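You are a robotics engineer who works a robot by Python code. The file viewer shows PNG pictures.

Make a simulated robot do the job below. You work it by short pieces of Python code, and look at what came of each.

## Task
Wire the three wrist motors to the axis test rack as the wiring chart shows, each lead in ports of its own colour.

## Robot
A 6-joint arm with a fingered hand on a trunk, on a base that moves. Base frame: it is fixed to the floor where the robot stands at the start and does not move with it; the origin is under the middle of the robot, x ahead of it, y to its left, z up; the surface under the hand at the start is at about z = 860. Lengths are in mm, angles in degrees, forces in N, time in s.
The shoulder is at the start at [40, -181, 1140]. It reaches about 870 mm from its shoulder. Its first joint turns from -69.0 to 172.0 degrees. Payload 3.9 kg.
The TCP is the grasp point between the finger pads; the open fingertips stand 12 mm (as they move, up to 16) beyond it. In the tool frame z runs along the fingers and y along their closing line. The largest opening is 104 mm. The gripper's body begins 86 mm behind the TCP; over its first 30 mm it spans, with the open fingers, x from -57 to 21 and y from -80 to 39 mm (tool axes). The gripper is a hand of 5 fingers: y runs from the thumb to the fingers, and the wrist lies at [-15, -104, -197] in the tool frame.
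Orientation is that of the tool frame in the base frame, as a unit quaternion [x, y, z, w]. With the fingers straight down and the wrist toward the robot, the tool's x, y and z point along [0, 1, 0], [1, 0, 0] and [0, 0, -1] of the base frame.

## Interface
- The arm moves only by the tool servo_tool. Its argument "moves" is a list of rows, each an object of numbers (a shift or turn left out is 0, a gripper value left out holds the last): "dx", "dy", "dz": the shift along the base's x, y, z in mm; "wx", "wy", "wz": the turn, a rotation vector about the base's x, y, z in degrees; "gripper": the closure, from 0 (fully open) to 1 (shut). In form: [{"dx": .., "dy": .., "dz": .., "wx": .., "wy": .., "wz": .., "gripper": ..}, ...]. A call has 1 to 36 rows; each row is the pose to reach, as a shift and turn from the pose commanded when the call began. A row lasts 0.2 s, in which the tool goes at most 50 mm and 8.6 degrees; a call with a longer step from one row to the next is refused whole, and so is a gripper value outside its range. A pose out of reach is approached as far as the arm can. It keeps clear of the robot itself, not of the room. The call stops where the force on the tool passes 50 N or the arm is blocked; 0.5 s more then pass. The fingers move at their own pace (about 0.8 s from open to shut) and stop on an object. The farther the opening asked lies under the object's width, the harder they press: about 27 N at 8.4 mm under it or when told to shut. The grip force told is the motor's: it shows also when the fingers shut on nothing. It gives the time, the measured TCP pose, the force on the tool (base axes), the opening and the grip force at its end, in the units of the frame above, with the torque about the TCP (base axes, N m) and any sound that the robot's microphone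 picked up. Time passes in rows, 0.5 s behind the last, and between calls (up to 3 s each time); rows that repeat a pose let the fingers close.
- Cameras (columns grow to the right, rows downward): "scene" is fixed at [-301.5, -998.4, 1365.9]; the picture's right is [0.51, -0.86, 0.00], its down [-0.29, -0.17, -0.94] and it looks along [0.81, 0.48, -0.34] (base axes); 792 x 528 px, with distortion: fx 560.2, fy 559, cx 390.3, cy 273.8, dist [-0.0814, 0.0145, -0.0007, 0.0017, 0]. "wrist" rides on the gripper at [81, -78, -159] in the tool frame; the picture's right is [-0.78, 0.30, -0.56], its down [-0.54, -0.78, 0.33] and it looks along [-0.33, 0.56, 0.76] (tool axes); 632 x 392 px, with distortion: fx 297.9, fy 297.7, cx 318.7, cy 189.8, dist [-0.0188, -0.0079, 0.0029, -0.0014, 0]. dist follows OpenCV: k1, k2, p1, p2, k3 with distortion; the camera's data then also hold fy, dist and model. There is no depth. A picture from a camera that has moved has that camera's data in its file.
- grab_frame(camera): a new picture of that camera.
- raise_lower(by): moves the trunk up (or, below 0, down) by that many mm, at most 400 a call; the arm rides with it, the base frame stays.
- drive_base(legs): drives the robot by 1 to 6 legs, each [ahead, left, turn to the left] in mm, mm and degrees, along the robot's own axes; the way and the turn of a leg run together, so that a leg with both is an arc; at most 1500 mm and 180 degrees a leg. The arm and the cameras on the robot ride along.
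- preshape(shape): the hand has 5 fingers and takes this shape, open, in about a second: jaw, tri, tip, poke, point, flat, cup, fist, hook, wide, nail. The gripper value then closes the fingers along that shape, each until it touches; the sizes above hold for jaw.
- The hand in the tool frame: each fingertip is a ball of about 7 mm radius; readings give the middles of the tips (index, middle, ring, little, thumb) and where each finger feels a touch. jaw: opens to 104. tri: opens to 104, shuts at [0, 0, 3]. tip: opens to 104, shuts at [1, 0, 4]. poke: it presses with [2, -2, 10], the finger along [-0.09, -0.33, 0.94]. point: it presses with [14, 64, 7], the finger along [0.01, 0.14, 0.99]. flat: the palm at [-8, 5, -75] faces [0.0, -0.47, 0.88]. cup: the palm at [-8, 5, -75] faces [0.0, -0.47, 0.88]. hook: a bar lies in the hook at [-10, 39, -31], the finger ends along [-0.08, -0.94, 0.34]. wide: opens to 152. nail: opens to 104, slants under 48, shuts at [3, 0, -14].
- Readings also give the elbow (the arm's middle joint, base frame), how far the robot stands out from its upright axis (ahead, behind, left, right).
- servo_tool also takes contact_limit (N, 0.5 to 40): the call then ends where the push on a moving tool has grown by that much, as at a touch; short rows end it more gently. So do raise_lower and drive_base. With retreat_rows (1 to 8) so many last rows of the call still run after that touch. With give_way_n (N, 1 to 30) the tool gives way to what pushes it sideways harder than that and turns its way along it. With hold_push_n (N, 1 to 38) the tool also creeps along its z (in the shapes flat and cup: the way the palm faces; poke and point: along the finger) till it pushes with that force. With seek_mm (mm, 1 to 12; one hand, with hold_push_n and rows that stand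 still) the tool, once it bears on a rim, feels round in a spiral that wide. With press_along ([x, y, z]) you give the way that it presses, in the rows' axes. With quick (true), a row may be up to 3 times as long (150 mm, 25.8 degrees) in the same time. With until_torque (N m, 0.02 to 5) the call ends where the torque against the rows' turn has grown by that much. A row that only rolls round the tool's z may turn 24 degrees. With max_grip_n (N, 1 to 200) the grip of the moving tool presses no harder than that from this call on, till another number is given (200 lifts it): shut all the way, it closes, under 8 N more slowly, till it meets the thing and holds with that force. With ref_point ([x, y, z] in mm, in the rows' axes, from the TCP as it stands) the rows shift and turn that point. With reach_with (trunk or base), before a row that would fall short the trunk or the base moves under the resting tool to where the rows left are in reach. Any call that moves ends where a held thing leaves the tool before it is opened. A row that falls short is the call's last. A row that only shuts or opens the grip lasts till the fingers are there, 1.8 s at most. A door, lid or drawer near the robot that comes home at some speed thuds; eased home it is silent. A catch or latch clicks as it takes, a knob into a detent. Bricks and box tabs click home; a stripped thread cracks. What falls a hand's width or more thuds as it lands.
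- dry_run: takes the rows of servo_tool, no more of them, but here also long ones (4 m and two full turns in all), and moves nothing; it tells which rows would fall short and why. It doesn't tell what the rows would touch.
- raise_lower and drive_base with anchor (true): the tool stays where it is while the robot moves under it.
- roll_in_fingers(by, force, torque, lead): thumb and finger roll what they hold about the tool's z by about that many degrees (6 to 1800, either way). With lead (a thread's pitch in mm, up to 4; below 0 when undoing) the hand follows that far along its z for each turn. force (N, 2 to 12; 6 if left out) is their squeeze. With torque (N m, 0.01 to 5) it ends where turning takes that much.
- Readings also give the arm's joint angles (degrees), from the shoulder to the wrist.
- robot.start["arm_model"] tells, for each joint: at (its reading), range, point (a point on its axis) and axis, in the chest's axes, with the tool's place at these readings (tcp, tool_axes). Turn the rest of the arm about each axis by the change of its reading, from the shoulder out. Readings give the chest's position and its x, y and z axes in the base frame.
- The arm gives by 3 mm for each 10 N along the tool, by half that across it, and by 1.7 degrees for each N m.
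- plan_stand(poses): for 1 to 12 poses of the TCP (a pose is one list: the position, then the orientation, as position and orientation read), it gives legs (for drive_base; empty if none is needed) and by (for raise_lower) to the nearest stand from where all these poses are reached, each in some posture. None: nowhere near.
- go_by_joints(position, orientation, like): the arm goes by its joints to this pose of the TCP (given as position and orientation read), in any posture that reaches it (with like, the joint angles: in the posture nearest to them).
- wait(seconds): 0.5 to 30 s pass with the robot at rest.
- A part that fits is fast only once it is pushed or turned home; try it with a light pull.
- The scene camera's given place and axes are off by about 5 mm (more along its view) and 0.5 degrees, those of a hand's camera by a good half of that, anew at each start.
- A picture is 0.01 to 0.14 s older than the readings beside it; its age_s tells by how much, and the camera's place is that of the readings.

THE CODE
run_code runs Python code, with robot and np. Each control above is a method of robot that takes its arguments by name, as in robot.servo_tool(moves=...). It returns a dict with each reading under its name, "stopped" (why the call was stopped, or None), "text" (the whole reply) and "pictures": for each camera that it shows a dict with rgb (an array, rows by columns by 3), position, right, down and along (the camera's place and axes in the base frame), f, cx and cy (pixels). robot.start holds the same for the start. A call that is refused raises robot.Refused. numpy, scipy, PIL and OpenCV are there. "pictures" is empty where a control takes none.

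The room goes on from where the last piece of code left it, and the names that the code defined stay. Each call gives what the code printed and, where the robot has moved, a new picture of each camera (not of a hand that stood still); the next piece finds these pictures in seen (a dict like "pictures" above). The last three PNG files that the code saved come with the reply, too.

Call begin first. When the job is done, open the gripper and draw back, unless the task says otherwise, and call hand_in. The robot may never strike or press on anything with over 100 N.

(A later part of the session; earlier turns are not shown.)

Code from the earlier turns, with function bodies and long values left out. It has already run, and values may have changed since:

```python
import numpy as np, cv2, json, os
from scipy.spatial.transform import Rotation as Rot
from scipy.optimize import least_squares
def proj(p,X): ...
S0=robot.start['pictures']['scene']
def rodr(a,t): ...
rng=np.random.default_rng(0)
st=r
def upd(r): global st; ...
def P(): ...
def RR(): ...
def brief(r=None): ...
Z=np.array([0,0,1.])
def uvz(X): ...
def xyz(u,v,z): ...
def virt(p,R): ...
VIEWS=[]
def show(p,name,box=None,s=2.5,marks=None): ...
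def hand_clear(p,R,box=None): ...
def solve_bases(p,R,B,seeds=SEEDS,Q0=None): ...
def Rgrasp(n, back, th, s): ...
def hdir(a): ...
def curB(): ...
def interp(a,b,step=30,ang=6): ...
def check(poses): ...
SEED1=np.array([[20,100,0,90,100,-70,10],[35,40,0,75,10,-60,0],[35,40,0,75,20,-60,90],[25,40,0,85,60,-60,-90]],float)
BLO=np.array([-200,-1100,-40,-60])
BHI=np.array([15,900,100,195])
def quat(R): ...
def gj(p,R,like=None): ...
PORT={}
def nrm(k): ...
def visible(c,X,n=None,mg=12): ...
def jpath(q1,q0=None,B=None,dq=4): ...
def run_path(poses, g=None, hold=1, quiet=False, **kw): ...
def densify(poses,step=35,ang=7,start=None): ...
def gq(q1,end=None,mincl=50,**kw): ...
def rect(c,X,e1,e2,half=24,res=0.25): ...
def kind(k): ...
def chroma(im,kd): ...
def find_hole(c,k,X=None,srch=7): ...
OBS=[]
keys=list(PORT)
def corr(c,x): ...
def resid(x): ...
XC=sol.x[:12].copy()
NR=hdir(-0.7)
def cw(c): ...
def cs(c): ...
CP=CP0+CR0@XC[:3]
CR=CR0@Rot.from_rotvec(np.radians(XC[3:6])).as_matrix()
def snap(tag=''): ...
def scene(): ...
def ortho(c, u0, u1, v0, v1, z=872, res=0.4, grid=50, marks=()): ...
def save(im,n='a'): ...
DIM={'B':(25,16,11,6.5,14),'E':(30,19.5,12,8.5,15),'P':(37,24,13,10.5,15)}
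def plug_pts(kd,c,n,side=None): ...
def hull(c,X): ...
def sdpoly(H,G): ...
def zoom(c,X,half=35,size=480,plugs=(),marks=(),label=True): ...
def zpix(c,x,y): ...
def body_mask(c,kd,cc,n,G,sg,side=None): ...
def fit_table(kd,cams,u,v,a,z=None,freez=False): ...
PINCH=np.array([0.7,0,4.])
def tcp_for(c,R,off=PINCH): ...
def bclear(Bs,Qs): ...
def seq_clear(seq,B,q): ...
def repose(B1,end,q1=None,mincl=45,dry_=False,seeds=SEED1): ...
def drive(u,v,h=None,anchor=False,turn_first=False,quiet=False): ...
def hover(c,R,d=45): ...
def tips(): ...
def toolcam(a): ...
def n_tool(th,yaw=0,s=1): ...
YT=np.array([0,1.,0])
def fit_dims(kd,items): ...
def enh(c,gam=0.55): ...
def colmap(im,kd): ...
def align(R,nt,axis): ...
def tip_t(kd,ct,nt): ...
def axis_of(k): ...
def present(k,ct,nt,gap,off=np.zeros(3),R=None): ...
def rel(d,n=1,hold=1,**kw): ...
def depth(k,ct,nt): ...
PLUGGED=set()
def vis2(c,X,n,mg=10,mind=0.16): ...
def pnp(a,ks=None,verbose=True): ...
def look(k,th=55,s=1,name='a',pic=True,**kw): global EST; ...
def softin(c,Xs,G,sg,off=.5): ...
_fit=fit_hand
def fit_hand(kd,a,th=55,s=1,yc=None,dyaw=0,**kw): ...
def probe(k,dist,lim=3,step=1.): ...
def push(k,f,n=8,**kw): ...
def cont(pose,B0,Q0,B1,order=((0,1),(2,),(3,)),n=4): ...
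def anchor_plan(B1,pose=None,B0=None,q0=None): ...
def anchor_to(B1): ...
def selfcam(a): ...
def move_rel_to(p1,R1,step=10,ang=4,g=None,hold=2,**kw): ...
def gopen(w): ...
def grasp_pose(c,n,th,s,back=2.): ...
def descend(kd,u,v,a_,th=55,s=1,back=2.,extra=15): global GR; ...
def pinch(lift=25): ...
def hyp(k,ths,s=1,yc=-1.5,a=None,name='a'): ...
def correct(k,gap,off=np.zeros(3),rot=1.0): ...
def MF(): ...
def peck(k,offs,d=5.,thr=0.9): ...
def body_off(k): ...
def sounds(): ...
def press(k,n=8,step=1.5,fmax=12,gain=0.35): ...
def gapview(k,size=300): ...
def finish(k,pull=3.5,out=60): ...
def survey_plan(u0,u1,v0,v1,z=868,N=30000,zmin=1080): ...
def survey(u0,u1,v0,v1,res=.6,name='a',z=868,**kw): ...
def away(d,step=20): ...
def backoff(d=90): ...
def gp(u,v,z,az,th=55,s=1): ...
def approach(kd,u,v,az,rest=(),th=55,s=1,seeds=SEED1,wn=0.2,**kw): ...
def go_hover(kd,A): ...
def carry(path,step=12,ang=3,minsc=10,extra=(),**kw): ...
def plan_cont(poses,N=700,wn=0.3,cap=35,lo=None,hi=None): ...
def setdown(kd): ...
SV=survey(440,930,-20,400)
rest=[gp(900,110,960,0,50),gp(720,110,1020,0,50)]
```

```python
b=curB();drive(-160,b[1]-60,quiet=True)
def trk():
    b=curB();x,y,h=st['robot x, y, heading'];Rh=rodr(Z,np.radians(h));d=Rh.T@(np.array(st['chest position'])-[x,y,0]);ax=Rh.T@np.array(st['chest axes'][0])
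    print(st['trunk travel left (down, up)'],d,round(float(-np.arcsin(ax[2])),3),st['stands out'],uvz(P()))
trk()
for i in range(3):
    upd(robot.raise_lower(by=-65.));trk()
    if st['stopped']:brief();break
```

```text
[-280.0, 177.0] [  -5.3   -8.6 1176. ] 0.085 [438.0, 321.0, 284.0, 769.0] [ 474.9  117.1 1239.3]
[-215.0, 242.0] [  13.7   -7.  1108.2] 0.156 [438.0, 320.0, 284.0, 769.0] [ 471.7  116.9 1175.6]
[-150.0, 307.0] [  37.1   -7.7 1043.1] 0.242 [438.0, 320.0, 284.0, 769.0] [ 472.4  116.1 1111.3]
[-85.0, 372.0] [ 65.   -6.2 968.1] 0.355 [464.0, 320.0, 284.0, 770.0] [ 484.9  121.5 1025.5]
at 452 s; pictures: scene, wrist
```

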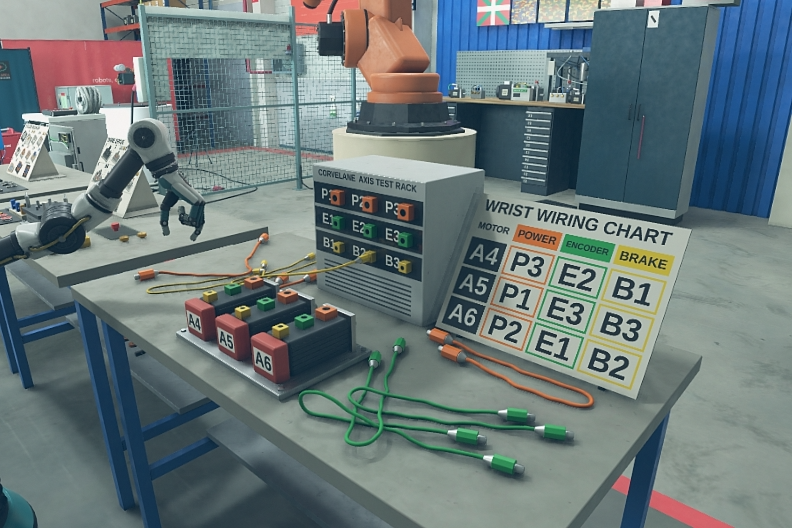

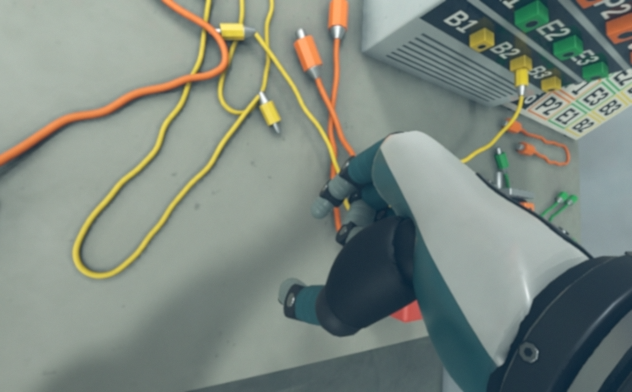

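```python
upd(robot.raise_lower(by=210.))
SEED2=np.vstack([SEED1,[[55,40,0,40,-10,-65,105],[-20,105,0,50,70,-55,135],[10,80,0,45,30,-70,125]]])
for th in(50,45):
    A=approach('B',938,103,-2,[],th=th,N=2500,seeds=SEED2,lo=[0,-1100,20,-110],hi=[20,900,90,100],wn=0)
```

```text
hand clear [ 6. 12.]
stand [ 20.  250.6  52.4 -32.2] score 27.3 q0 [ 73.2  48.7   0.   39.6 -25.8 -85.1 113.2] q1 [ 59.1  48.8   0.   42.1 -18.8 -81.4 122. ]
hand clear [ 0. 12.]
stand [ 20.  341.7  47.1 -20.5] score 26.9 q0 [ 65.8  51.    0.   42.7 -20.1 -77.4 114.9] q1 [ 53.4  50.2   0.   42.5 -16.1 -71.9 124.3]
at 455 s; pictures: scene, wrist
```

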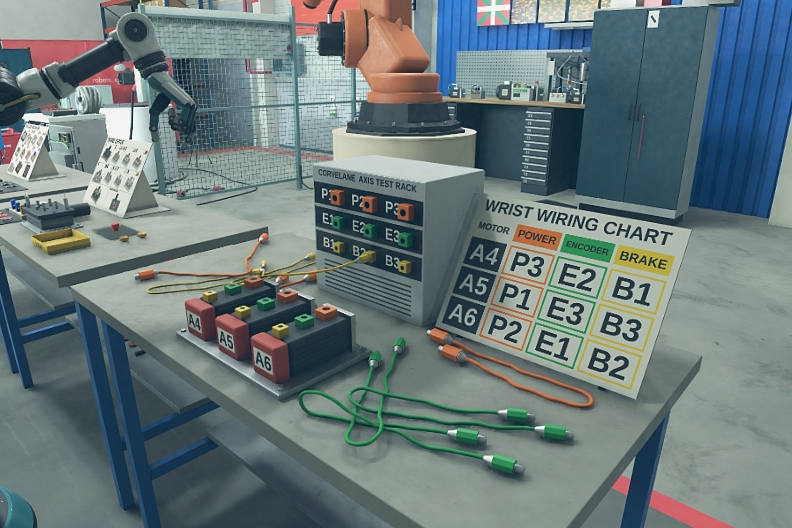

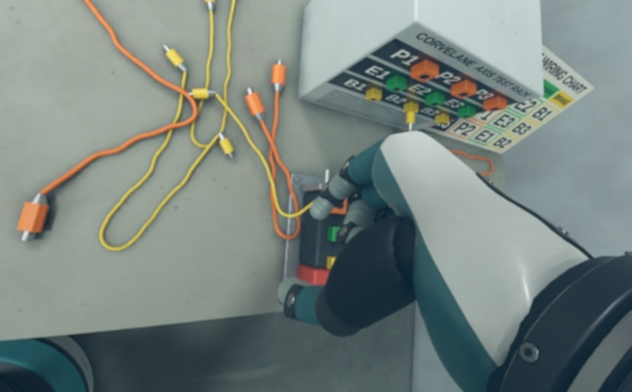

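```python
SEED1=SEED2;BHI[0]=20
A=approach('B',938,103,-2,[],th=52,N=2000,seeds=SEED2,lo=[10,320,30,-40],hi=[20,420,70,100],wn=0)
go_hover('B',A);descend('B',938,103,-2,th=52,back=4);print(uvz(st['elbow']))
```

```text
hand clear [ 9. 12.]
stand [ 19.6 279.6  52.1 -36.1] score 24.1 q0 [ 76.1  50.7   0.   36.3 -25.2 -83.7 109.8] q1 [ 60.2  51.3   0.   40.3 -16.4 -80.7 118.7]
repose clear 102 ['H', 'D', 'T', 'J']
  q err 0.5
p [936.9, -81.8, 1023.7] F [0.02, -0.11, 0.06] T [-0.05, 0.02, -0.02] w 45.2 gf 0.1 q [75.6, 51.3, 0.0, 38.7, -24.8, -85.2, 108.8] 
base [ 16.1 284.1  51.8 -37.1]
path score 22.0 endq [ 57.4  49.7   0.   42.5 -16.1 -81.6 121.1] hand clear [49. 12.]
plug [938.9 104.4  -3.1 869.1]
plug [938.  105.9  -3.2 869.1]
[497.  184.3 969.3]
at 474 s; pictures: scene, wrist, a.png
```

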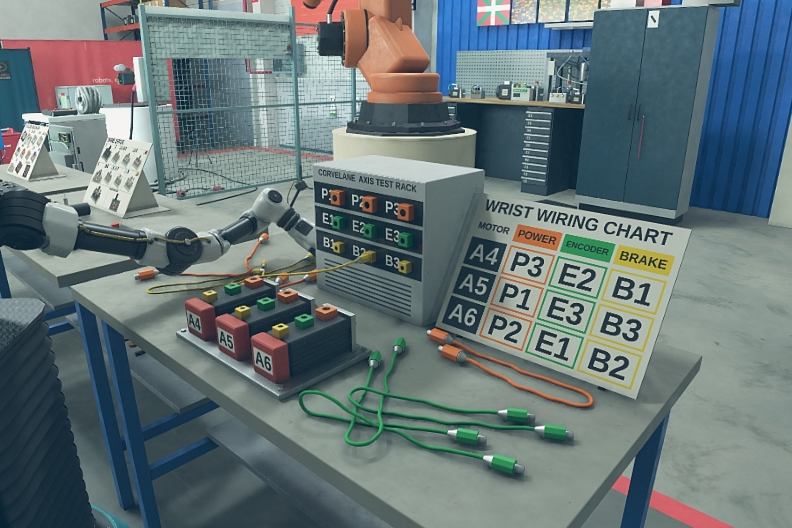

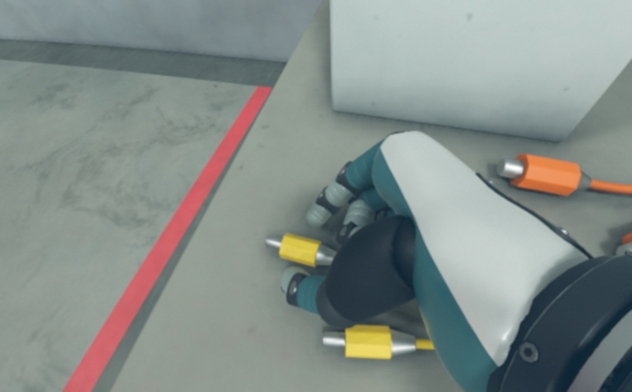

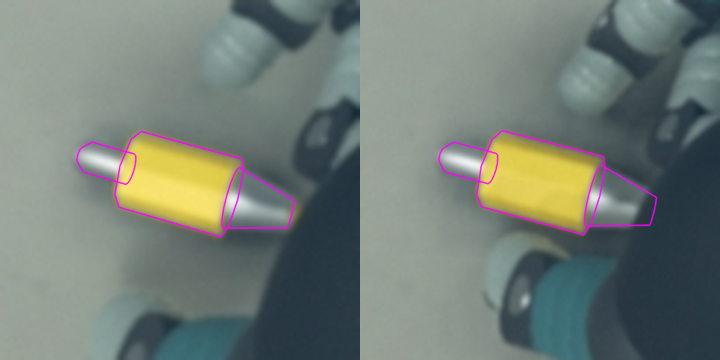

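```python
import re
def touch_mid():
    l=[x for x in st['text'].split('\n') if x.startswith('touch')]
    if not l:return None
    v=[np.array([float(t) for t in m.split(',')]) for m in re.findall(r'\[(-?[\d.]+, -?[\d.]+, -?[\d.]+)\]',l[0])]
    return (np.mean(v[:-1],0)+v[-1])/2 if len(v)>=2 else None
TM=[]
def upd(r):
    global st
    if 'position' in r:
        st=r;m=touch_mid()
        if m is not None and st['grasp_force']>9:TM.append(m)
        elif st['grasp_force']<1:TM.clear()
    return r
def fit_hand(kd,a,th=55,s=1,yc=None,dyaw=0,**kw):
    ym=np.mean(TM[-3:],0)[1]-0.6 if TM else -2.
    x,(ct,nt),c=_fit(kd,a,th,s,y0=ym,**kw);ct=ct.copy();ct[1]=(0.65*ym+0.35*x[1]) if yc is None else yc
    return x,(ct,n_tool(x[3],x[4]+dyaw,s)),c
pinch();assert st['grip_width']>5
carry([gp(900,100,930,0,52),gp(780,70,970,0,52)],N=1500)
save(show(scene(),None,(130,170,350,330),4),'b')
```

```text
touch z [868.6 869.4] ['touch: [[-4.9, 22.9, 11.5], -, -, -, -]'] [-0.6, -0.2, 1.1]
4 9.4 4.4 871.1 | 8 9.8 8.4 870.9 | 14 9.0 13.5 871.0 | 200 7.8 27.2 871.6 | 
p [934.4, -77.4, 894.4] F [-0.27, -0.02, -0.17] T [0.0, 0.02, 0.0] w 9.0 gf 12.7 q [53.6, 51.6, 0.0, 44.1, -12.8, -81.5, 123.4] 
   > touch: [[1.6, 5.8, 3.7], -, -, -, [-0.6, -8.8, 3.3]]
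in hand [ 4.6 -3.8  1.  51.9 -4.9]
path score -99.0 endq [0. 0. 0. 0. 0. 0. 0.] hand clear [40. 12.]
stand [ 20.  336.2  36.6 -42.5] score 4.6 q0 [ 81.1  33.5   0.   13.6 -35.7 -64.1 122.8] q1 [  30.    62.2    0.    97.4   10.6 -108.1  126.2]
Traceback (most recent call last):
  File "code90", line 21, in <module>
    carry([gp(900,100,930,0,52),gp(780,70,970,0,52)],N=1500)
    ~~~~~^^^^^^^^^^^^^^^^^^^^^^^^^^^^^^^^^^^^^^^^^^^^^^^^^^^
  File "code74", line 5, in carry
    B,Q,sc=plan_cont(list(path)+list(extra),**kw);assert sc>6;anchor_to(B);sc,hc=check(path);assert sc>3
                                                         ^^^^
AssertionError
at 483 s; pictures: scene, wrist, a.png
```

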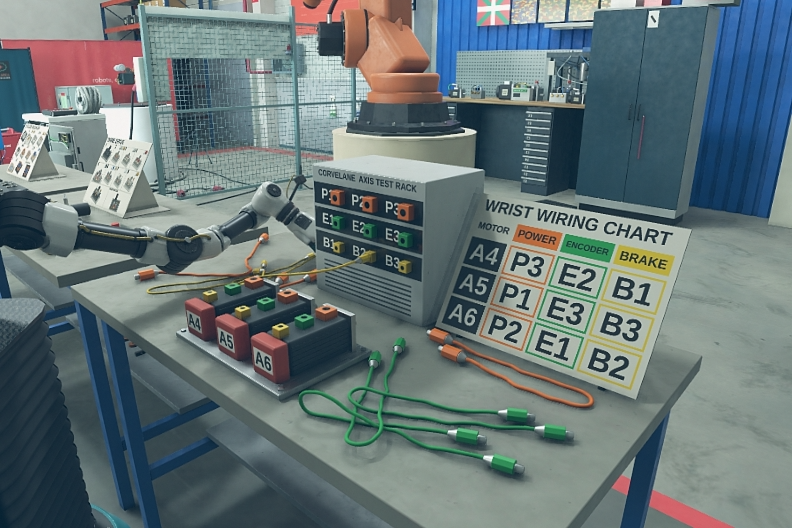

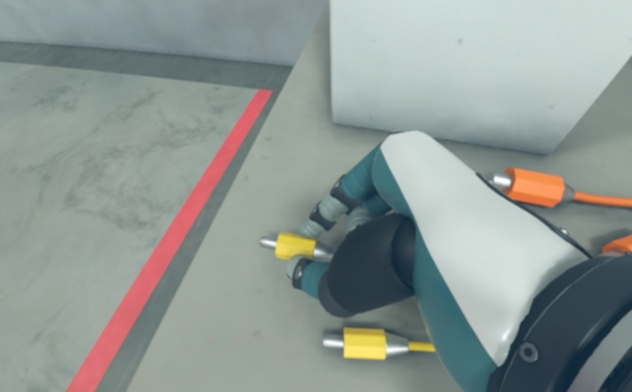

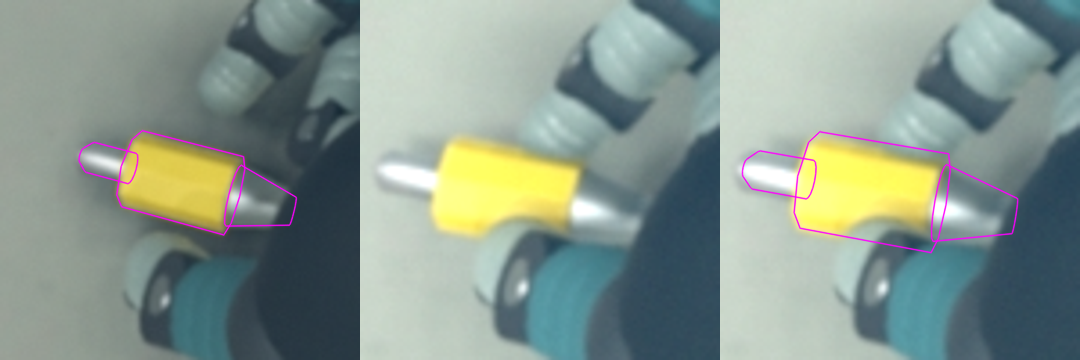

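```python
def track(dense,B,Q):
    S=np.full((len(B),len(dense)),-99.);ok=np.arange(len(B));Q=Q.copy()
    for j,(p,R) in enumerate(dense):
        if not len(ok):break
        s,Qn=solve_bases(p,R,B[ok],Q0=Q[ok]);s[np.abs(Qn-Q[ok]).max(1)>45]=-99
        S[ok,j]=np.minimum(s,S[ok,j-1] if j else 99);Q[ok]=Qn;ok=ok[s>0]
    return S,Q
def restand(dense,N=900,thr=14,wn=0.3,lo=None,hi=None):
    lo=BLO if lo is None else np.array(lo);hi=BHI if hi is None else np.array(hi)
    near=curB();q0=np.array(st['joint angles'],float);here=(P(),RR())
    s_now=solve_bases(*here,near[None],Q0=q0[None])[0][0]
    B=np.clip(near+rng.normal(size=(N,4))*[100,260,30,120]*rng.uniform(.3,1.2,(N,1)),lo,hi)
    def ev(B):
        s0=np.full(len(B),99.);Q=np.tile(q0,(len(B),1))
        for t in(.17,.33,.5,.67,.83,1):
            ok=np.where(s0>0)[0]
            if not len(ok):break
            s,Qn=solve_bases(*here,near+(B[ok]-near)*t,Q0=Q[ok]);s[np.abs(Qn-Q[ok]).max(1)>45]=-99;s0[ok]=np.minimum(s0[ok],s+(6 if t<1 else 0)+max(0,thr-s_now)*(1-t));Q[ok]=Qn
        S=np.full((len(B),len(dense)),-99.);ok=np.where(s0>5)[0]
        S[ok]=np.minimum(track(dense,B[ok],Q[ok])[0],s0[ok,None]+3)
        prog=(S>=thr).sum(1);sc=np.where(prog>0,S[np.arange(len(B)),np.maximum(prog-1,0)],S[:,0])
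        return prog,sc,100*prog/len(dense)+np.minimum(sc,32)*.6+.05*sc-wn*np.linalg.norm((B-near)*[1/100,1/100,1/15,1/100],axis=1)
    prog,sc,ob=ev(B)
    for sig in(1,.4):
        top=np.argsort(-ob)[:8];B2=np.clip(B[np.repeat(top,25)]+rng.normal(size=(200,4))*np.array([40,70,10,50])*sig,lo,hi);B2[::25]=B[top];B=B2;prog,sc,ob=ev(B)
    for i in np.argsort(-ob)[:40:4]:
        if prog[i]>0 and anchor_plan(B[i])[0]>6: print('restand',B[i],'covers',prog[i],'/',len(dense),'score',round(sc[i],1));return B[i]
    raise RuntimeError('no stand')
def carry(path,step=12,ang=3,minsc=12,extra=(),minhc=8,**kw):
    kw.pop('N',None)
    dense=densify(path,40,8);ex=densify(extra,40,8,start=path[-1]) if len(extra) else []
    hc=min(hand_clear(*x) for x in dense);assert hc[0]>minhc,hc
    fresh=False
    for it in range(7):
        S,Q=track(dense+ex,curB()[None],np.array([st['joint angles']],float));k=int((S[0]>=(minsc-4 if fresh else minsc)).sum())
        if k>=len(dense)+len(ex) or (fresh and k>=len(dense)):
            if dense and not run_path(densify(dense,step,ang),hold=2):return False
            if k>=len(dense)+len(ex) or not dense:return True
            dense=[];fresh=False;continue
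        m=min(len(dense),k-(0 if fresh else 2))
        if m>0 and (fresh or m>=3):
            if not run_path(densify(dense[:m],step,ang),hold=1,quiet=True):return False
            dense=dense[m:]
        anchor_to(restand(dense+ex,**kw));fresh=True
    raise RuntimeError('too many stands')
carry([gp(900,100,930,0,52),gp(780,70,970,0,52)])
save(show(scene(),None,(130,170,350,330),4),'b')
```

```text
restand [ 20.  364.6  38.1 -41.7] covers 5 / 6 score 14.4
anchor score 12.1 1 ((3,), (0, 1), (2,)) [ 77.8  37.9   0.   17.2 -31.3 -63.9 119.8]
base [ 20.6 362.3  38.4 -37.5] drift [ 0.3 -3.  -0.2] q [73.4, 38.2, 0.0, 24.1, -28.9, -67.6, 118.4] w 7.9
restand [ -7.8 460.   42.1 194.6] covers 1 / 1 score 30.3
anchor score 18.3 1 ((3,), (0, 1), (2,)) [ 21.5  49.7   0.   39.6  -4.5 -55.  130.5]
base [ -5.6 462.   42.  195.6] drift [ 0.2  0.6 -1.7] q [16.8, 50.9, 0.0, 45.6, -2.4, -57.7, 132.2] w 8.0
p [775.3, -81.5, 974.5] F [-0.18, 0.04, 0.21] T [-0.02, 0.01, 0.02] w 7.9 gf 12.5 q [-0.1, 57.8, 0.0, 62.4, 7.0, -64.6, 141.0] 
   > touch: [[0.5, 5.8, 3.7], -, -, -, [0.0, -9.9, 2.9]]
at 503 s; pictures: scene, wrist, b.png
```

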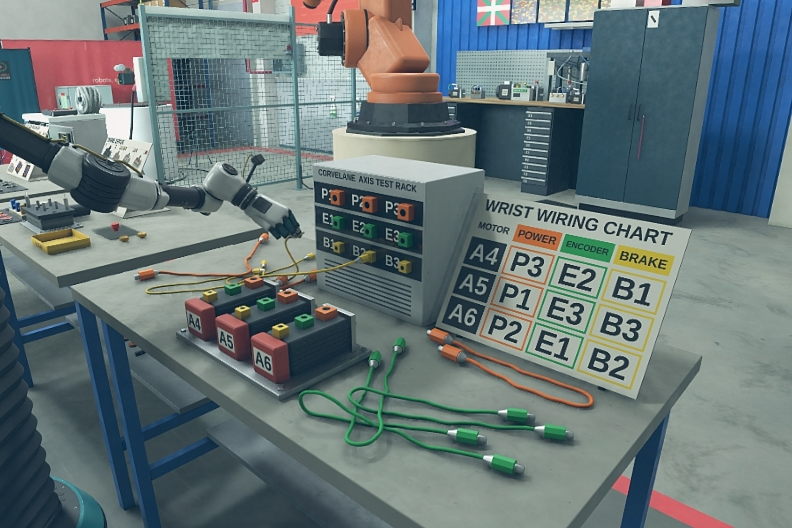

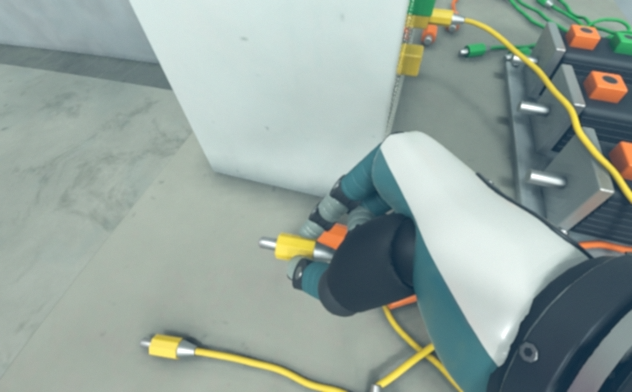

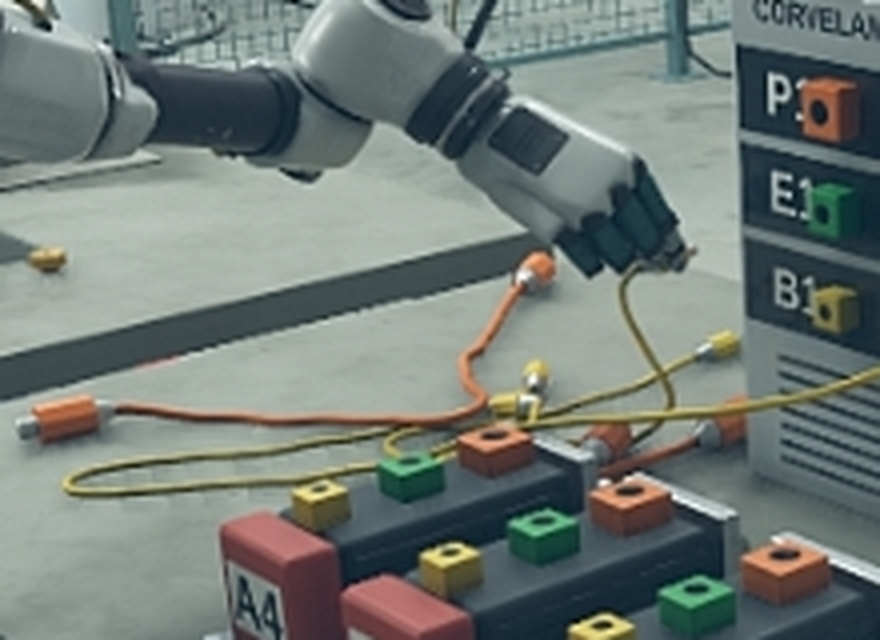

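```python
def stage(k,th,d=45,az=None,s=1,roll=0):
    ax=axis_of(k);kd=kind(k)
    back=(rodr(ax,np.radians(roll))@Z) if k[0]!='A' else hdir(az)
    R=Rgrasp(ax,back,th,s);return tcp_for(PORT[k]-ax*(DIM[kd][0]/2+DIM[kd][2]+4+d),R)
carry([gp(690,20,1020,0,52),gp(665,-145,1015,0,52),stage('B1',54,22)],extra=[stage('B1',56,-25)],minsc=20,thr=24)
look('B1',th=56,pic=False);hyp('B1',(52,58,64),yc=None)
```

```text
restand [ 20.  403.1  15.4 195. ] covers 11 / 11 score 37.4
anchor score 27.2 1 ((0, 1), (2,), (3,)) [ 44.9  16.    0.   37.8 -36.1 -58.1 122.8]
base [ 18.8 405.2  15.7 196. ] drift [-0.7  2.6  0.4] q [43.8, 15.8, 0.0, 40.4, -35.9, -59.8, 122.1] w 7.9
p [635.5, -262.9, 993.9] F [-0.05, -0.02, -0.17] T [-0.01, 0.0, 0.01] w 7.9 gf 12.1 q [19.1, 43.1, 0.0, 65.9, -3.0, -62.5, 113.2] 
   > touch: [[1.8, 6.0, 4.7], -, -, -, [0.2, -9.5, 2.8]]
pnp ['A6B', 'A6E', 'A6P', 'B1', 'E1', 'E2', 'P1'] shift uvz [-2.3 -2.1  0.3] [0.53, 0.14, 0.04] res 1.6
fit [ 4.6 -3.5  1.  56.  -0.7] tip-port uvz [-23.1   1.    0.5] axis err [ 0.   2.1 -0.9]
52 [ 4.4 -3.3  1.  52.1 -0.2]
58 [ 4.7 -3.6  1.  58.  -1.5]
64 [ 4.7 -4.7  1.  63.9  3.8]
at 516 s; pictures: scene, wrist, a.png
```

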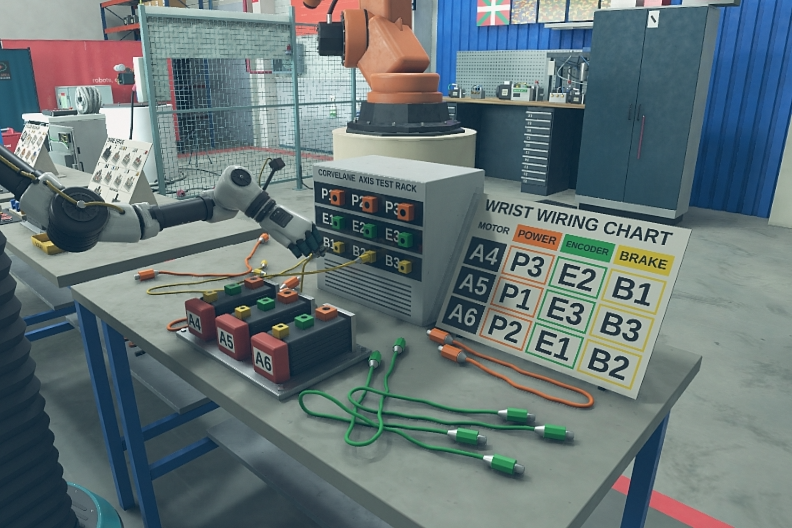

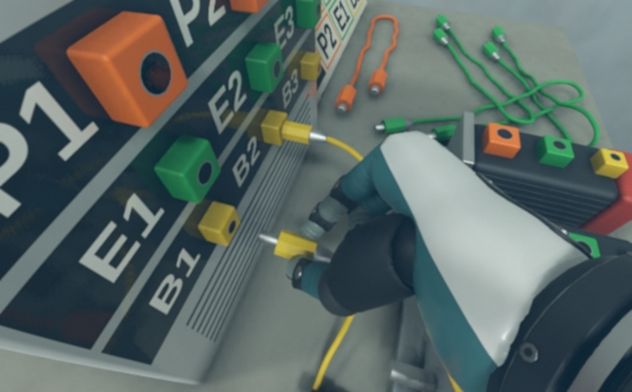

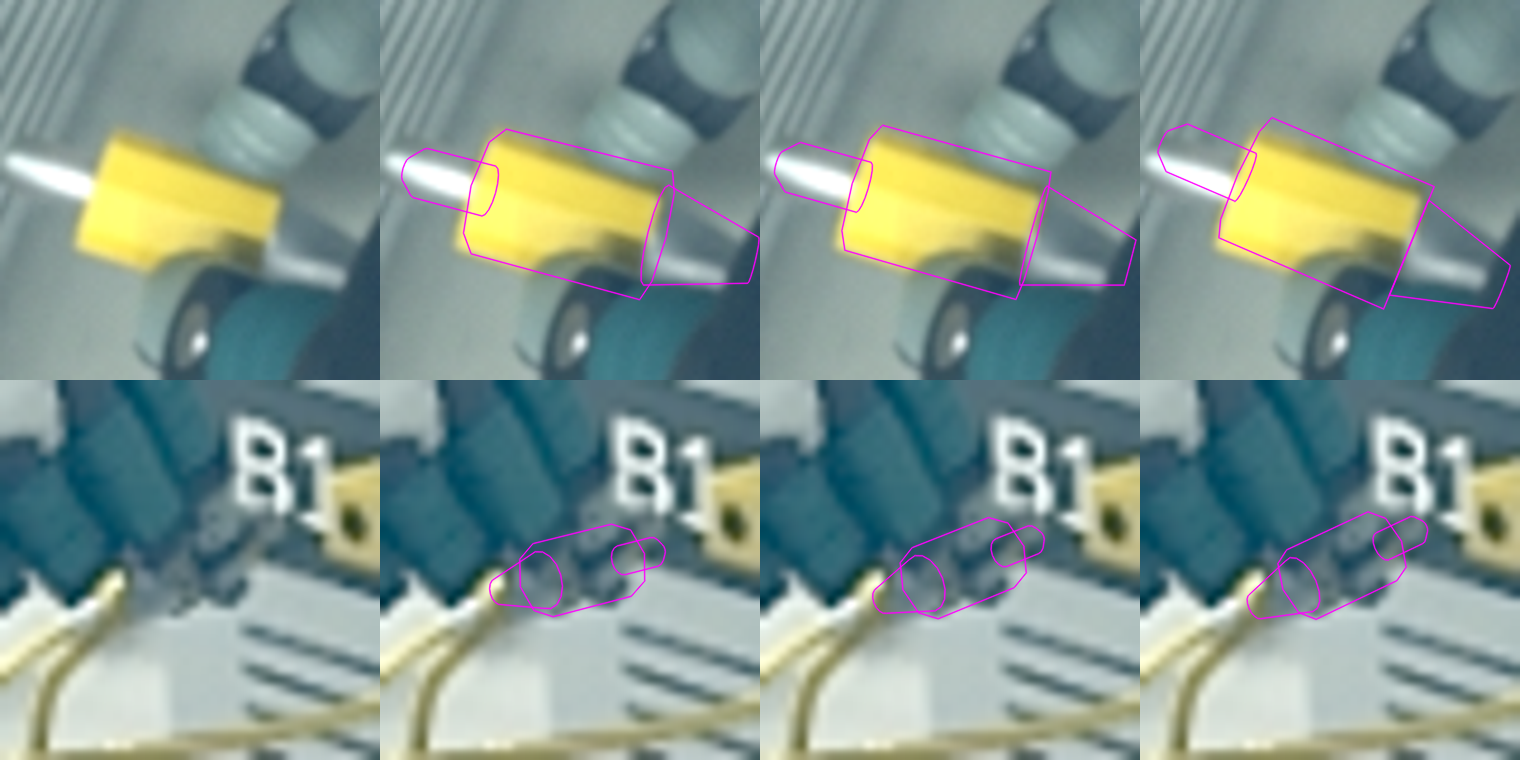

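```python
def set_tip(k,px,py,th,s=1,size=380):
    # tip pixel read in the first wrist tile of hyp()
    global EST
    kd=kind(k);a=VIEWS[-1];c=toolcam(a);zoom(c,PINCH+n_tool(55,0,s)*5,HH[kd],size);uv=zpix(c,px,py)
    x,(ct,nt),_=fit_hand(kd,a,min(th,58),s);L=DIM[kd][0]/2+DIM[kd][2]
    pm=np.array([0.8,ct[1],3.5]);n0=n_tool(th,0,s);b=np.cross(n0,YT)*s
    def pose(d): return pm+d[0]*n0+0.9*b,n_tool(th,d[1],s)
    d=least_squares(lambda d:proj(c,pose(d)[0]+L*pose(d)[1])[0]-uv,[x[0],0.]).x
    print('axial',d[0].round(1),'(fit',x[0].round(1),') yaw',d[1].round(1),'y',ct[1].round(1));EST=EST[:2]+pose(d)
HH={'B':26,'E':32,'P':38}
def repnp(k):
    global EST
    a=snap();p,R,ob=pnp(a,ks=[j for j in PORT if (j[0]=='A')==(k[0]=='A')]);EST=(p,R)+EST[2:]
    print('tip-port',uvz(p+R@tip_t(kind(k),*EST[2:])-PORT[k]));return a
def view(k,name='a'):
    p,R,ct,nt=EST;kd=kind(k);cv=enh(dict(virt(p,R),rgb=VIEWS[-1]['rgb']),.8);cW,nW=p+R@ct,R@nt;m=cW+nW*15;h=HH[kd]+14
    save(np.hstack([zoom(cv,m,h,400),zoom(cv,m,h,400,[(kd,cW,nW,R[:,1])],marks=[PORT[k]]),zoom(enh(scene(),.7),m,h+15,400,[(kd,cW,nW,R[:,1])],marks=[PORT[k]])]),name)
def losdir(k):
    p,R,ct,nt=EST;ax=axis_of(k);d=p+R@CP-PORT[k];d-=ax*(d@ax);d/=np.linalg.norm(d);return d,np.cross(ax,d)
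def search(k,offs,gap=3.,fthr=2.3,dmax=5.):
    ax=axis_of(k);e1,e2=losdir(k);cur=np.zeros(3)
    for a_,b_ in offs:
        o=a_*e1+b_*e2;rel(o-cur+0*ax,1,hold=1);cur=o;d=-gap;log=[];F0=np.array(st['force'])*0
        while d<dmax-.01:
            s=(gap+1.25) if d==-gap else 1.25;rel(ax*s,2,hold=2);d+=s;F=np.array(st['mean force']);log.append(round(float(-F@ax),1))
            if -F@ax>fthr:break
        print('off',(a_,b_),log,'lat',uvz(F-ax*(F@ax)))
        if d>=dmax-.01 and (-F@ax<fthr+1): return True
        rel(-ax*(d+gap),2,hold=0)
    rel(-cur,1);return False
LINE=[(0,0),(-1.8,0),(1.8,0),(-3.6,0),(3.6,0)]
set_tip('B1',9,157,62);repnp('B1');correct('B1',8,rot=0.6);repnp('B1');correct('B1',3,rot=0);repnp('B1');view('B1','a')
ok=search('B1',LINE);repnp('B1');view('B1','b')
```

```text
axial 5.7 (fit 4.7 ) yaw -2.8 y -2.8
pnp ['B1', 'E1', 'E2', 'P1'] shift uvz [-1.8 -2.4 -0.2] [0.61, -0.13, 0.26] res 0.9
tip-port [-21.6   1.8   3.3]
corr [13.6 -0.6 -0.5]
pnp ['B1', 'E1', 'P1'] shift uvz [-1.2 -2.2  0.7] [0.14, -0.25, -0.05] res 0.4
tip-port [-8.7 -0.3  0.3]
corr [ 5.7  0.3 -0.3]
pnp ['B1', 'E1', 'P1'] shift uvz [-2.4 -1.6  0.5] [0.07, -0.2, -0.04] res 0.5
tip-port [-3.9  0.9  0.1]
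off (0, 0) [1.4, 3.0] lat [-0.  -0.4 -0.2]
off (-1.8, 0) [1.1, 2.6] lat [-0.  -0.4 -0.5]
off (1.8, 0) [1.9, 3.2] lat [ 0.   0.  -0.2]
off (-3.6, 0) [0.3, 2.1, 1.1, 2.6] lat [ 0.   2.5 -1.7]
pnp ['E1', 'E2', 'P1'] shift uvz [-0.7 -1.4  0.6] [0.77, -0.28, 0.42] res 0.7
tip-port [ 4.8 -1.1 -4.3]
at 535 s; pictures: scene, wrist, a.png, b.png
```

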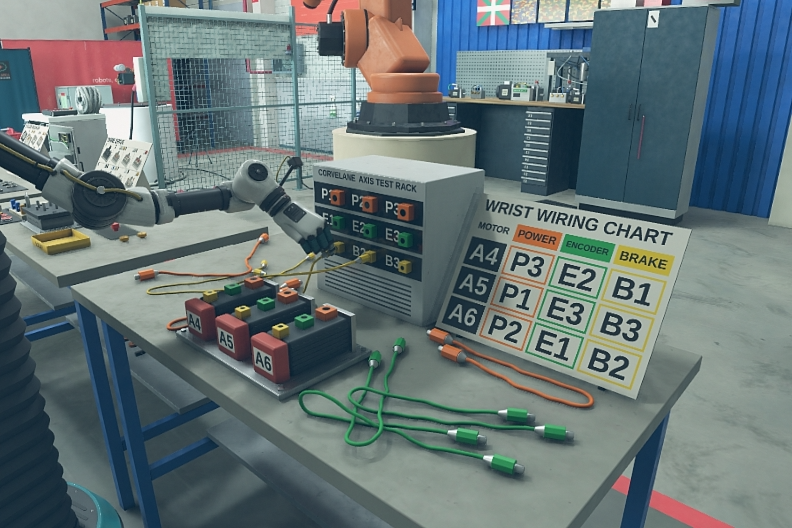

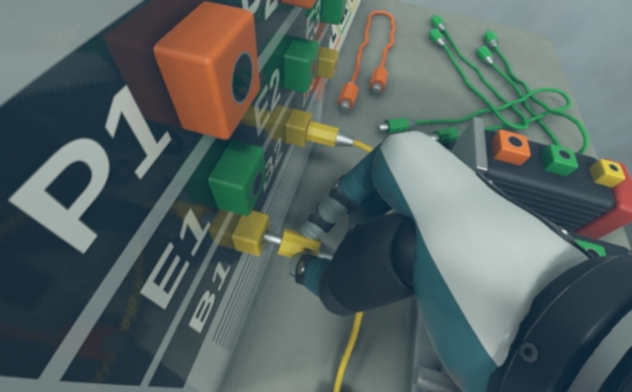

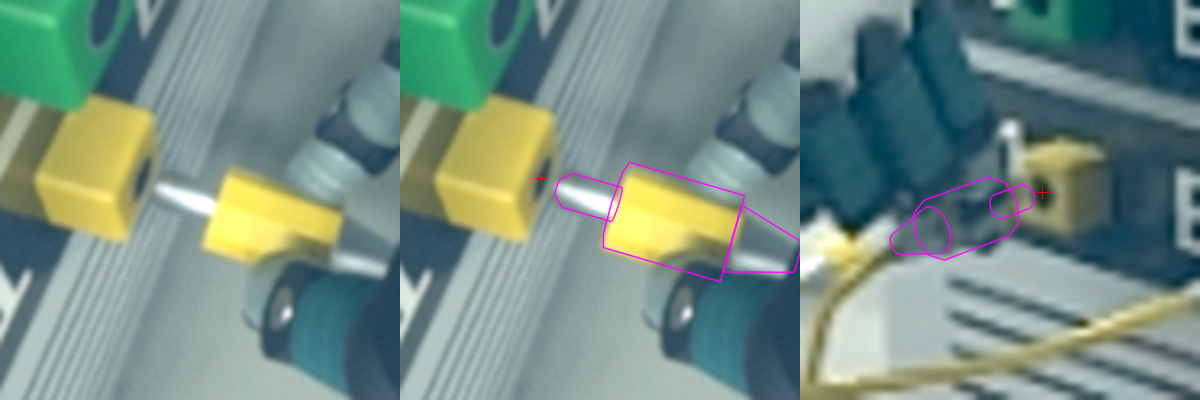

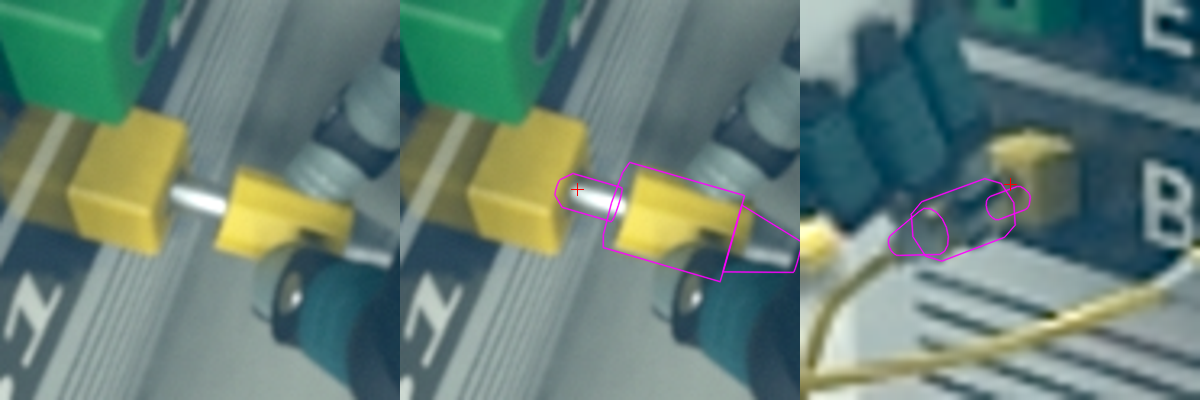

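```python
def press(k,n=16,step=1.5,fmax=15,gain=0.35):
    ax=axis_of(k);p0=P();lat=np.zeros(3);log=[];ok=False
    for i in range(n):
        rel(ax*step+gain*lat,2,hold=2);F=np.array(st['mean force']);lat=F-ax*(F@ax);log.append('%.1f:%.1f(%s)'%((P()-p0)@ax,-F@ax,','.join('%.1f'%t for t in np.delete(uvz(lat),2 if k[0]=='A' else 0))))
        lat=lat*np.clip(1-0.4/np.linalg.norm(lat),0,1)
        if sounds():log.append(str(sounds()));ok='snap' in str(sounds());break
        if -F@ax>fmax:break
    print(' '.join(log));return ok
o=body_off('B1');print(uvz(o))
rel(-o-2.5*Z+NR*1.2,3,hold=2);print(MF())
ok=press('B1')
if ok: rel(NR*1.0,1,hold=1);finish('B1')
else: repnp('B1');view('B1')
```

```text
[-0.  -1.5 -5.5]
[-2.9  1.4 -2.4]
0.3:3.5(1.6,-2.8) 1.5:6.1(2.2,-1.8) 1.0:8.8(2.0,-1.4) 1.5:10.6(2.1,-0.3) 3.8:10.5(1.8,-0.3) 4.2:12.6(1.7,0.4) 2.9:15.7(2.4,0.4)
pnp ['P1'] shift uvz [-1.4 -1.2  0.8] [0.09, -0.16, -0.02] res 0.1
tip-port [ 8.6  1.1 -0.9]
at 542 s; pictures: scene, wrist, a.png
```

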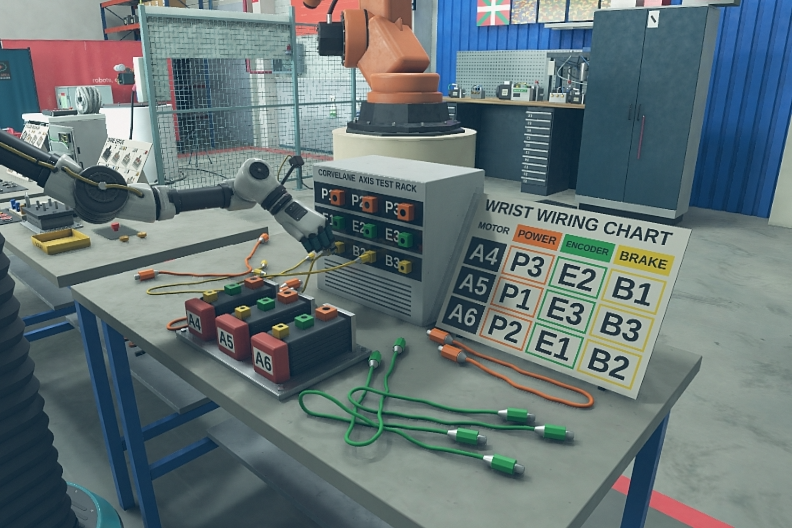

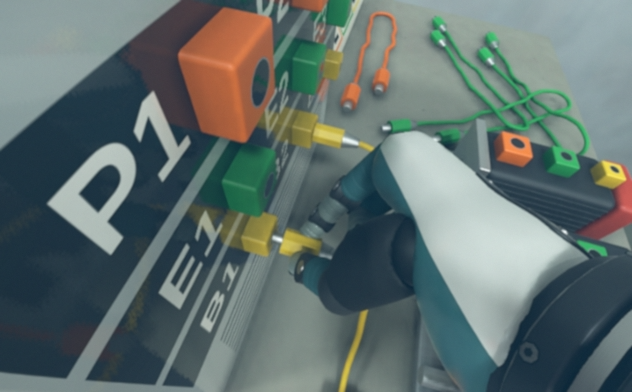

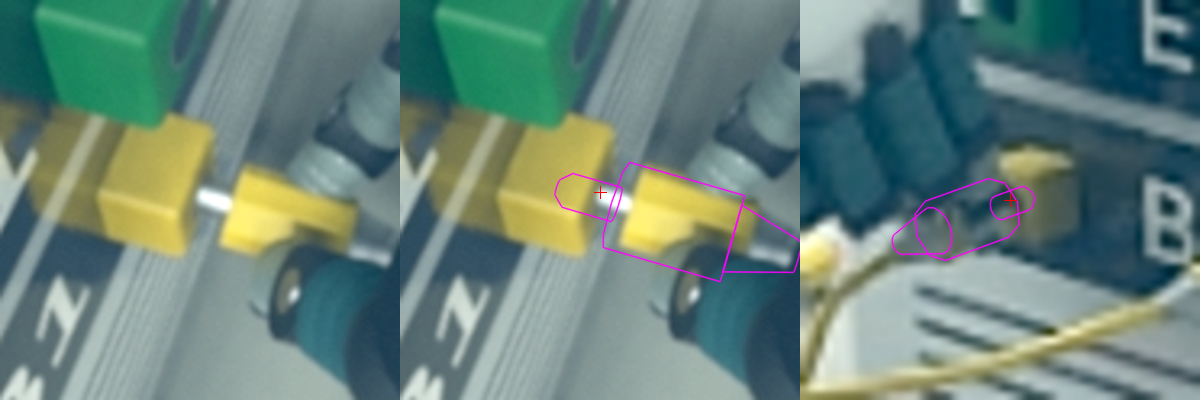

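```python
def wiggle(k,dirs,f=13.,flat=4.2,step=0.9,nmax=8):
    ax=axis_of(k);p0=P()
    for e in dirs:
        e=np.array(e,float);e/=np.linalg.norm(e);e2=np.cross(ax,e);log=[]
        for i in range(nmax):
            F=np.array(st.get('mean force',st['force']));f2=F@e2
            rel(e*step+ax*float(np.clip((f+F@ax)*0.5,-1.5,1.5))+e2*0.3*np.sign(f2)*max(0,abs(f2)-.6),1,hold=2);F=np.array(st['mean force'])
            log.append('%.1f:%.1f(%.1f,%.1f)'%((P()-p0)@ax,-F@ax,F@e,F@e2))
            if 'snap' in str(sounds()): print(uvz(e),' '.join(log),sounds());return True
            if F@e<-flat:break
        print(uvz(e),' '.join(log))
    return False
ok=wiggle('B1',[Z])
if not ok: ok=press('B1',4,gain=0.2)
if ok: rel(NR*1.0,1,hold=1);finish('B1')
else: repnp('B1');view('B1')
```

```text
[0. 0. 1.] 1.4:14.6(-0.5,-0.6) -0.3:12.0(-0.8,-1.2) 0.0:11.4(-1.4,-1.4) 1.3:11.6(-1.7,-1.4) 2.6:11.9(-2.1,-1.7) 2.8:11.4(-2.6,-0.7) 3.2:12.3(-3.6,-0.2) 4.4:12.5(-4.0,0.2)
0.3:14.3(-0.7,-3.9) 2.3:10.6(-1.1,-3.9) ['heard: snap']
pull [ 4.1 -1.5 -0.7] []
[ 0.5 -0.5 -0.1] []
p [635.7, -260.8, 1044.3] F [0.0, 0.52, 0.44] T [-0.03, 0.03, 0.02] w 30.7 gf 0.1 q [26.0, 44.1, 0.0, 68.6, -1.2, -75.1, 105.7]
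at 561 s; pictures: scene, wrist, a.png
```

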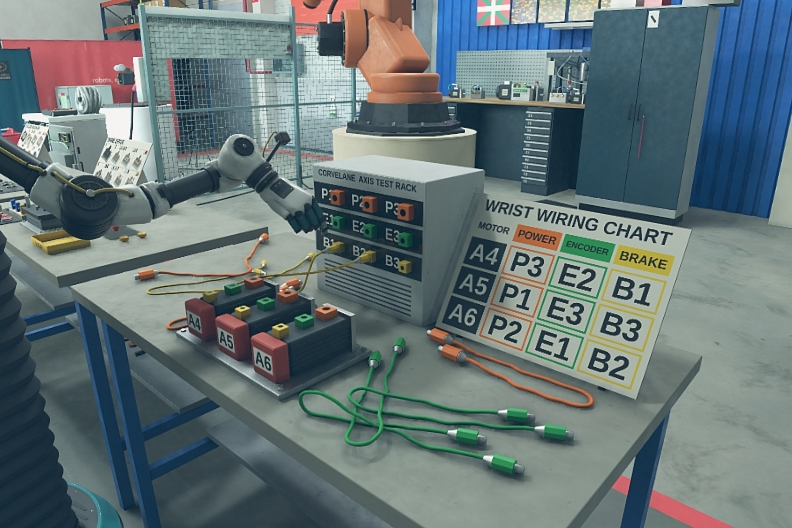

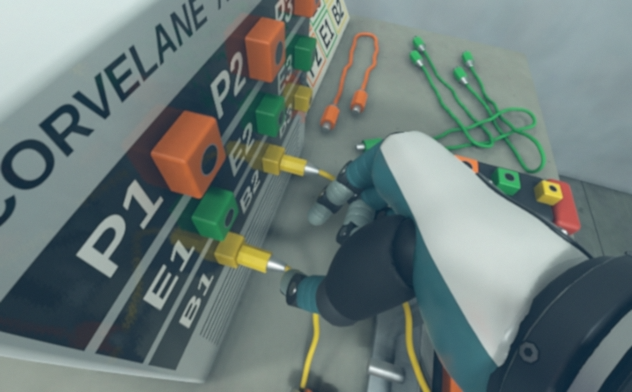

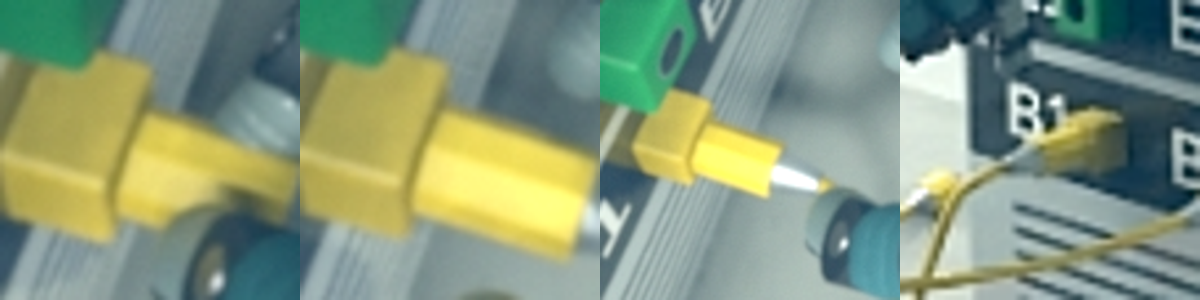

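```python
sel=[]
for v in VIEWS:
    if not any(np.linalg.norm(v['position']-w['position'])<12 and np.linalg.norm(v['along']-w['along'])<.05 for w in sel): sel.append(v)
OB=[]
for vi,c in enumerate(sel):
    for k in keys:
        if k in PLUGGED and vi>10:continue
        d=np.linalg.norm(PORT[k]-c['position'])
        if d<520 and visible(c,PORT[k],None,16) and (c['position']-PORT[k])@nrm(k)/d>0.28:
            uv,q_,im,Y=find_hole(c,k,srch=5)
            if q_>28: OB.append((vi,k,uv))
used=sorted(set(o[0] for o in OB));S0c=cs(S0);OS=[(o[1],o[2]) for o in OBS if o[0]<0]
def grid(g):
    out={};e1=hdir(g[3]);e2=np.cross(Z,e1)
    for i,m in enumerate(('A4','A5','A6')):
        for j,c in enumerate('BEP'):out[m+c]=xyz(*g[:3])+e1*g[4]*j-e2*g[5]*i
    e1=hdir(g[9]);e2=np.cross(Z,e1)
    for j,c in enumerate('BEP'):
        for i in range(3):out[c+str(i+1)]=xyz(*g[6:9])-e2*g[10]*i+Z*g[11]*j
    return out
g0=np.array([424.8,-90.6,959.7,-.8,52,114.6,726.8,-135,991.3,-.6,99.4,57.8])
def resid2(x):
    G=grid(g0+x[12:24]);out=[]
    for j,vi in enumerate(used):
        oo=[o for o in OB if o[0]==vi];c=corr(sel[vi],x[:6]+x[24+6*j:30+6*j])
        out.append((proj(c,np.array([G[o[1]] for o in oo]))-np.array([o[2] for o in oo])).ravel()/0.35)
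    out.append((proj(corr(S0c,x[6:12]),np.array([G[k] for k,_ in OS]))-np.array([u for _,u in OS])).ravel()/.35)
    return np.concatenate(out+[(x[:12]+XC)/np.array([3,3,4,.3,.3,.3,5,5,8,.5,.5,.5]),x[24:]/np.tile([.7,.7,.7,.1,.1,.1],len(used))])
s2_=least_squares(resid2,np.zeros(24+6*len(used)),loss='soft_l1')
cov=np.linalg.inv(s2_.jac.T@s2_.jac);print(len(used),len(OB),np.round(s2_.x[:12],2).tolist());print(g0+s2_.x[12:24]);print(np.sqrt(np.diag(cov))[:24])
print('CP shift in tool',CR@s2_.x[:3])
```

```text
19 112 [-0.47, -0.36, -1.2, 0.0, 0.03, -0.24, 2.76, -2.74, -1.39, -0.14, -0.15, -0.02]
[ 423.7  -90.4  959.5   -0.7   52.   115.   727.1 -133.6  990.7   -0.5   99.9   57.8]
[0.5 0.4 1.3 0.1 0.1 0.1 2.7 2.7 2.5 0.1 0.1 0.1 0.6 0.5 1.2 0.1 0.1 0.2 0.6 0.5 1.2 0.1 0.2 0.2]
CP shift in tool [ 1.  -0.5 -0.8]
at 561 s; pictures: none, as the robot has not moved
```

```python
XN=s2_.x.copy();PORT.update(grid(g0+XN[12:24]));NR=hdir(-0.55)
CP=CP+CR@XN[:3];CR=CR@Rot.from_rotvec(np.radians(XN[3:6])).as_matrix();LOS=(PINCH-CP)/np.linalg.norm(PINCH-CP)
def cw(c): return corr(corr(c,XC[:6]),XN[:6])
def cs(c): return corr(corr(c,XC[6:]),XN[6:12])
backoff()
SV=survey(420,880,-100,300,res=.5)
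```

```text
backoff clear 31 31
survey [-37.5 259.7  -2.8 196.1  10.4  57.9   0.  121.9  59.1 -83.9  75.4] [ 400.1  -98.2 1113.2] 1.0
repose clear 76 ['J', 'D', 'H']
  q err 0.5
p [374.5, -174.5, 1112.5] F [0.25, -0.29, -0.01] T [0.04, 0.01, -0.01] w 30.7 gf 0.0 q [9.9, 58.2, 0.0, 123.3, 58.5, -84.2, 77.0] 
base [-36.3 258.2  -2.6 196.4]
at 571 s; pictures: scene, wrist, a.png
```

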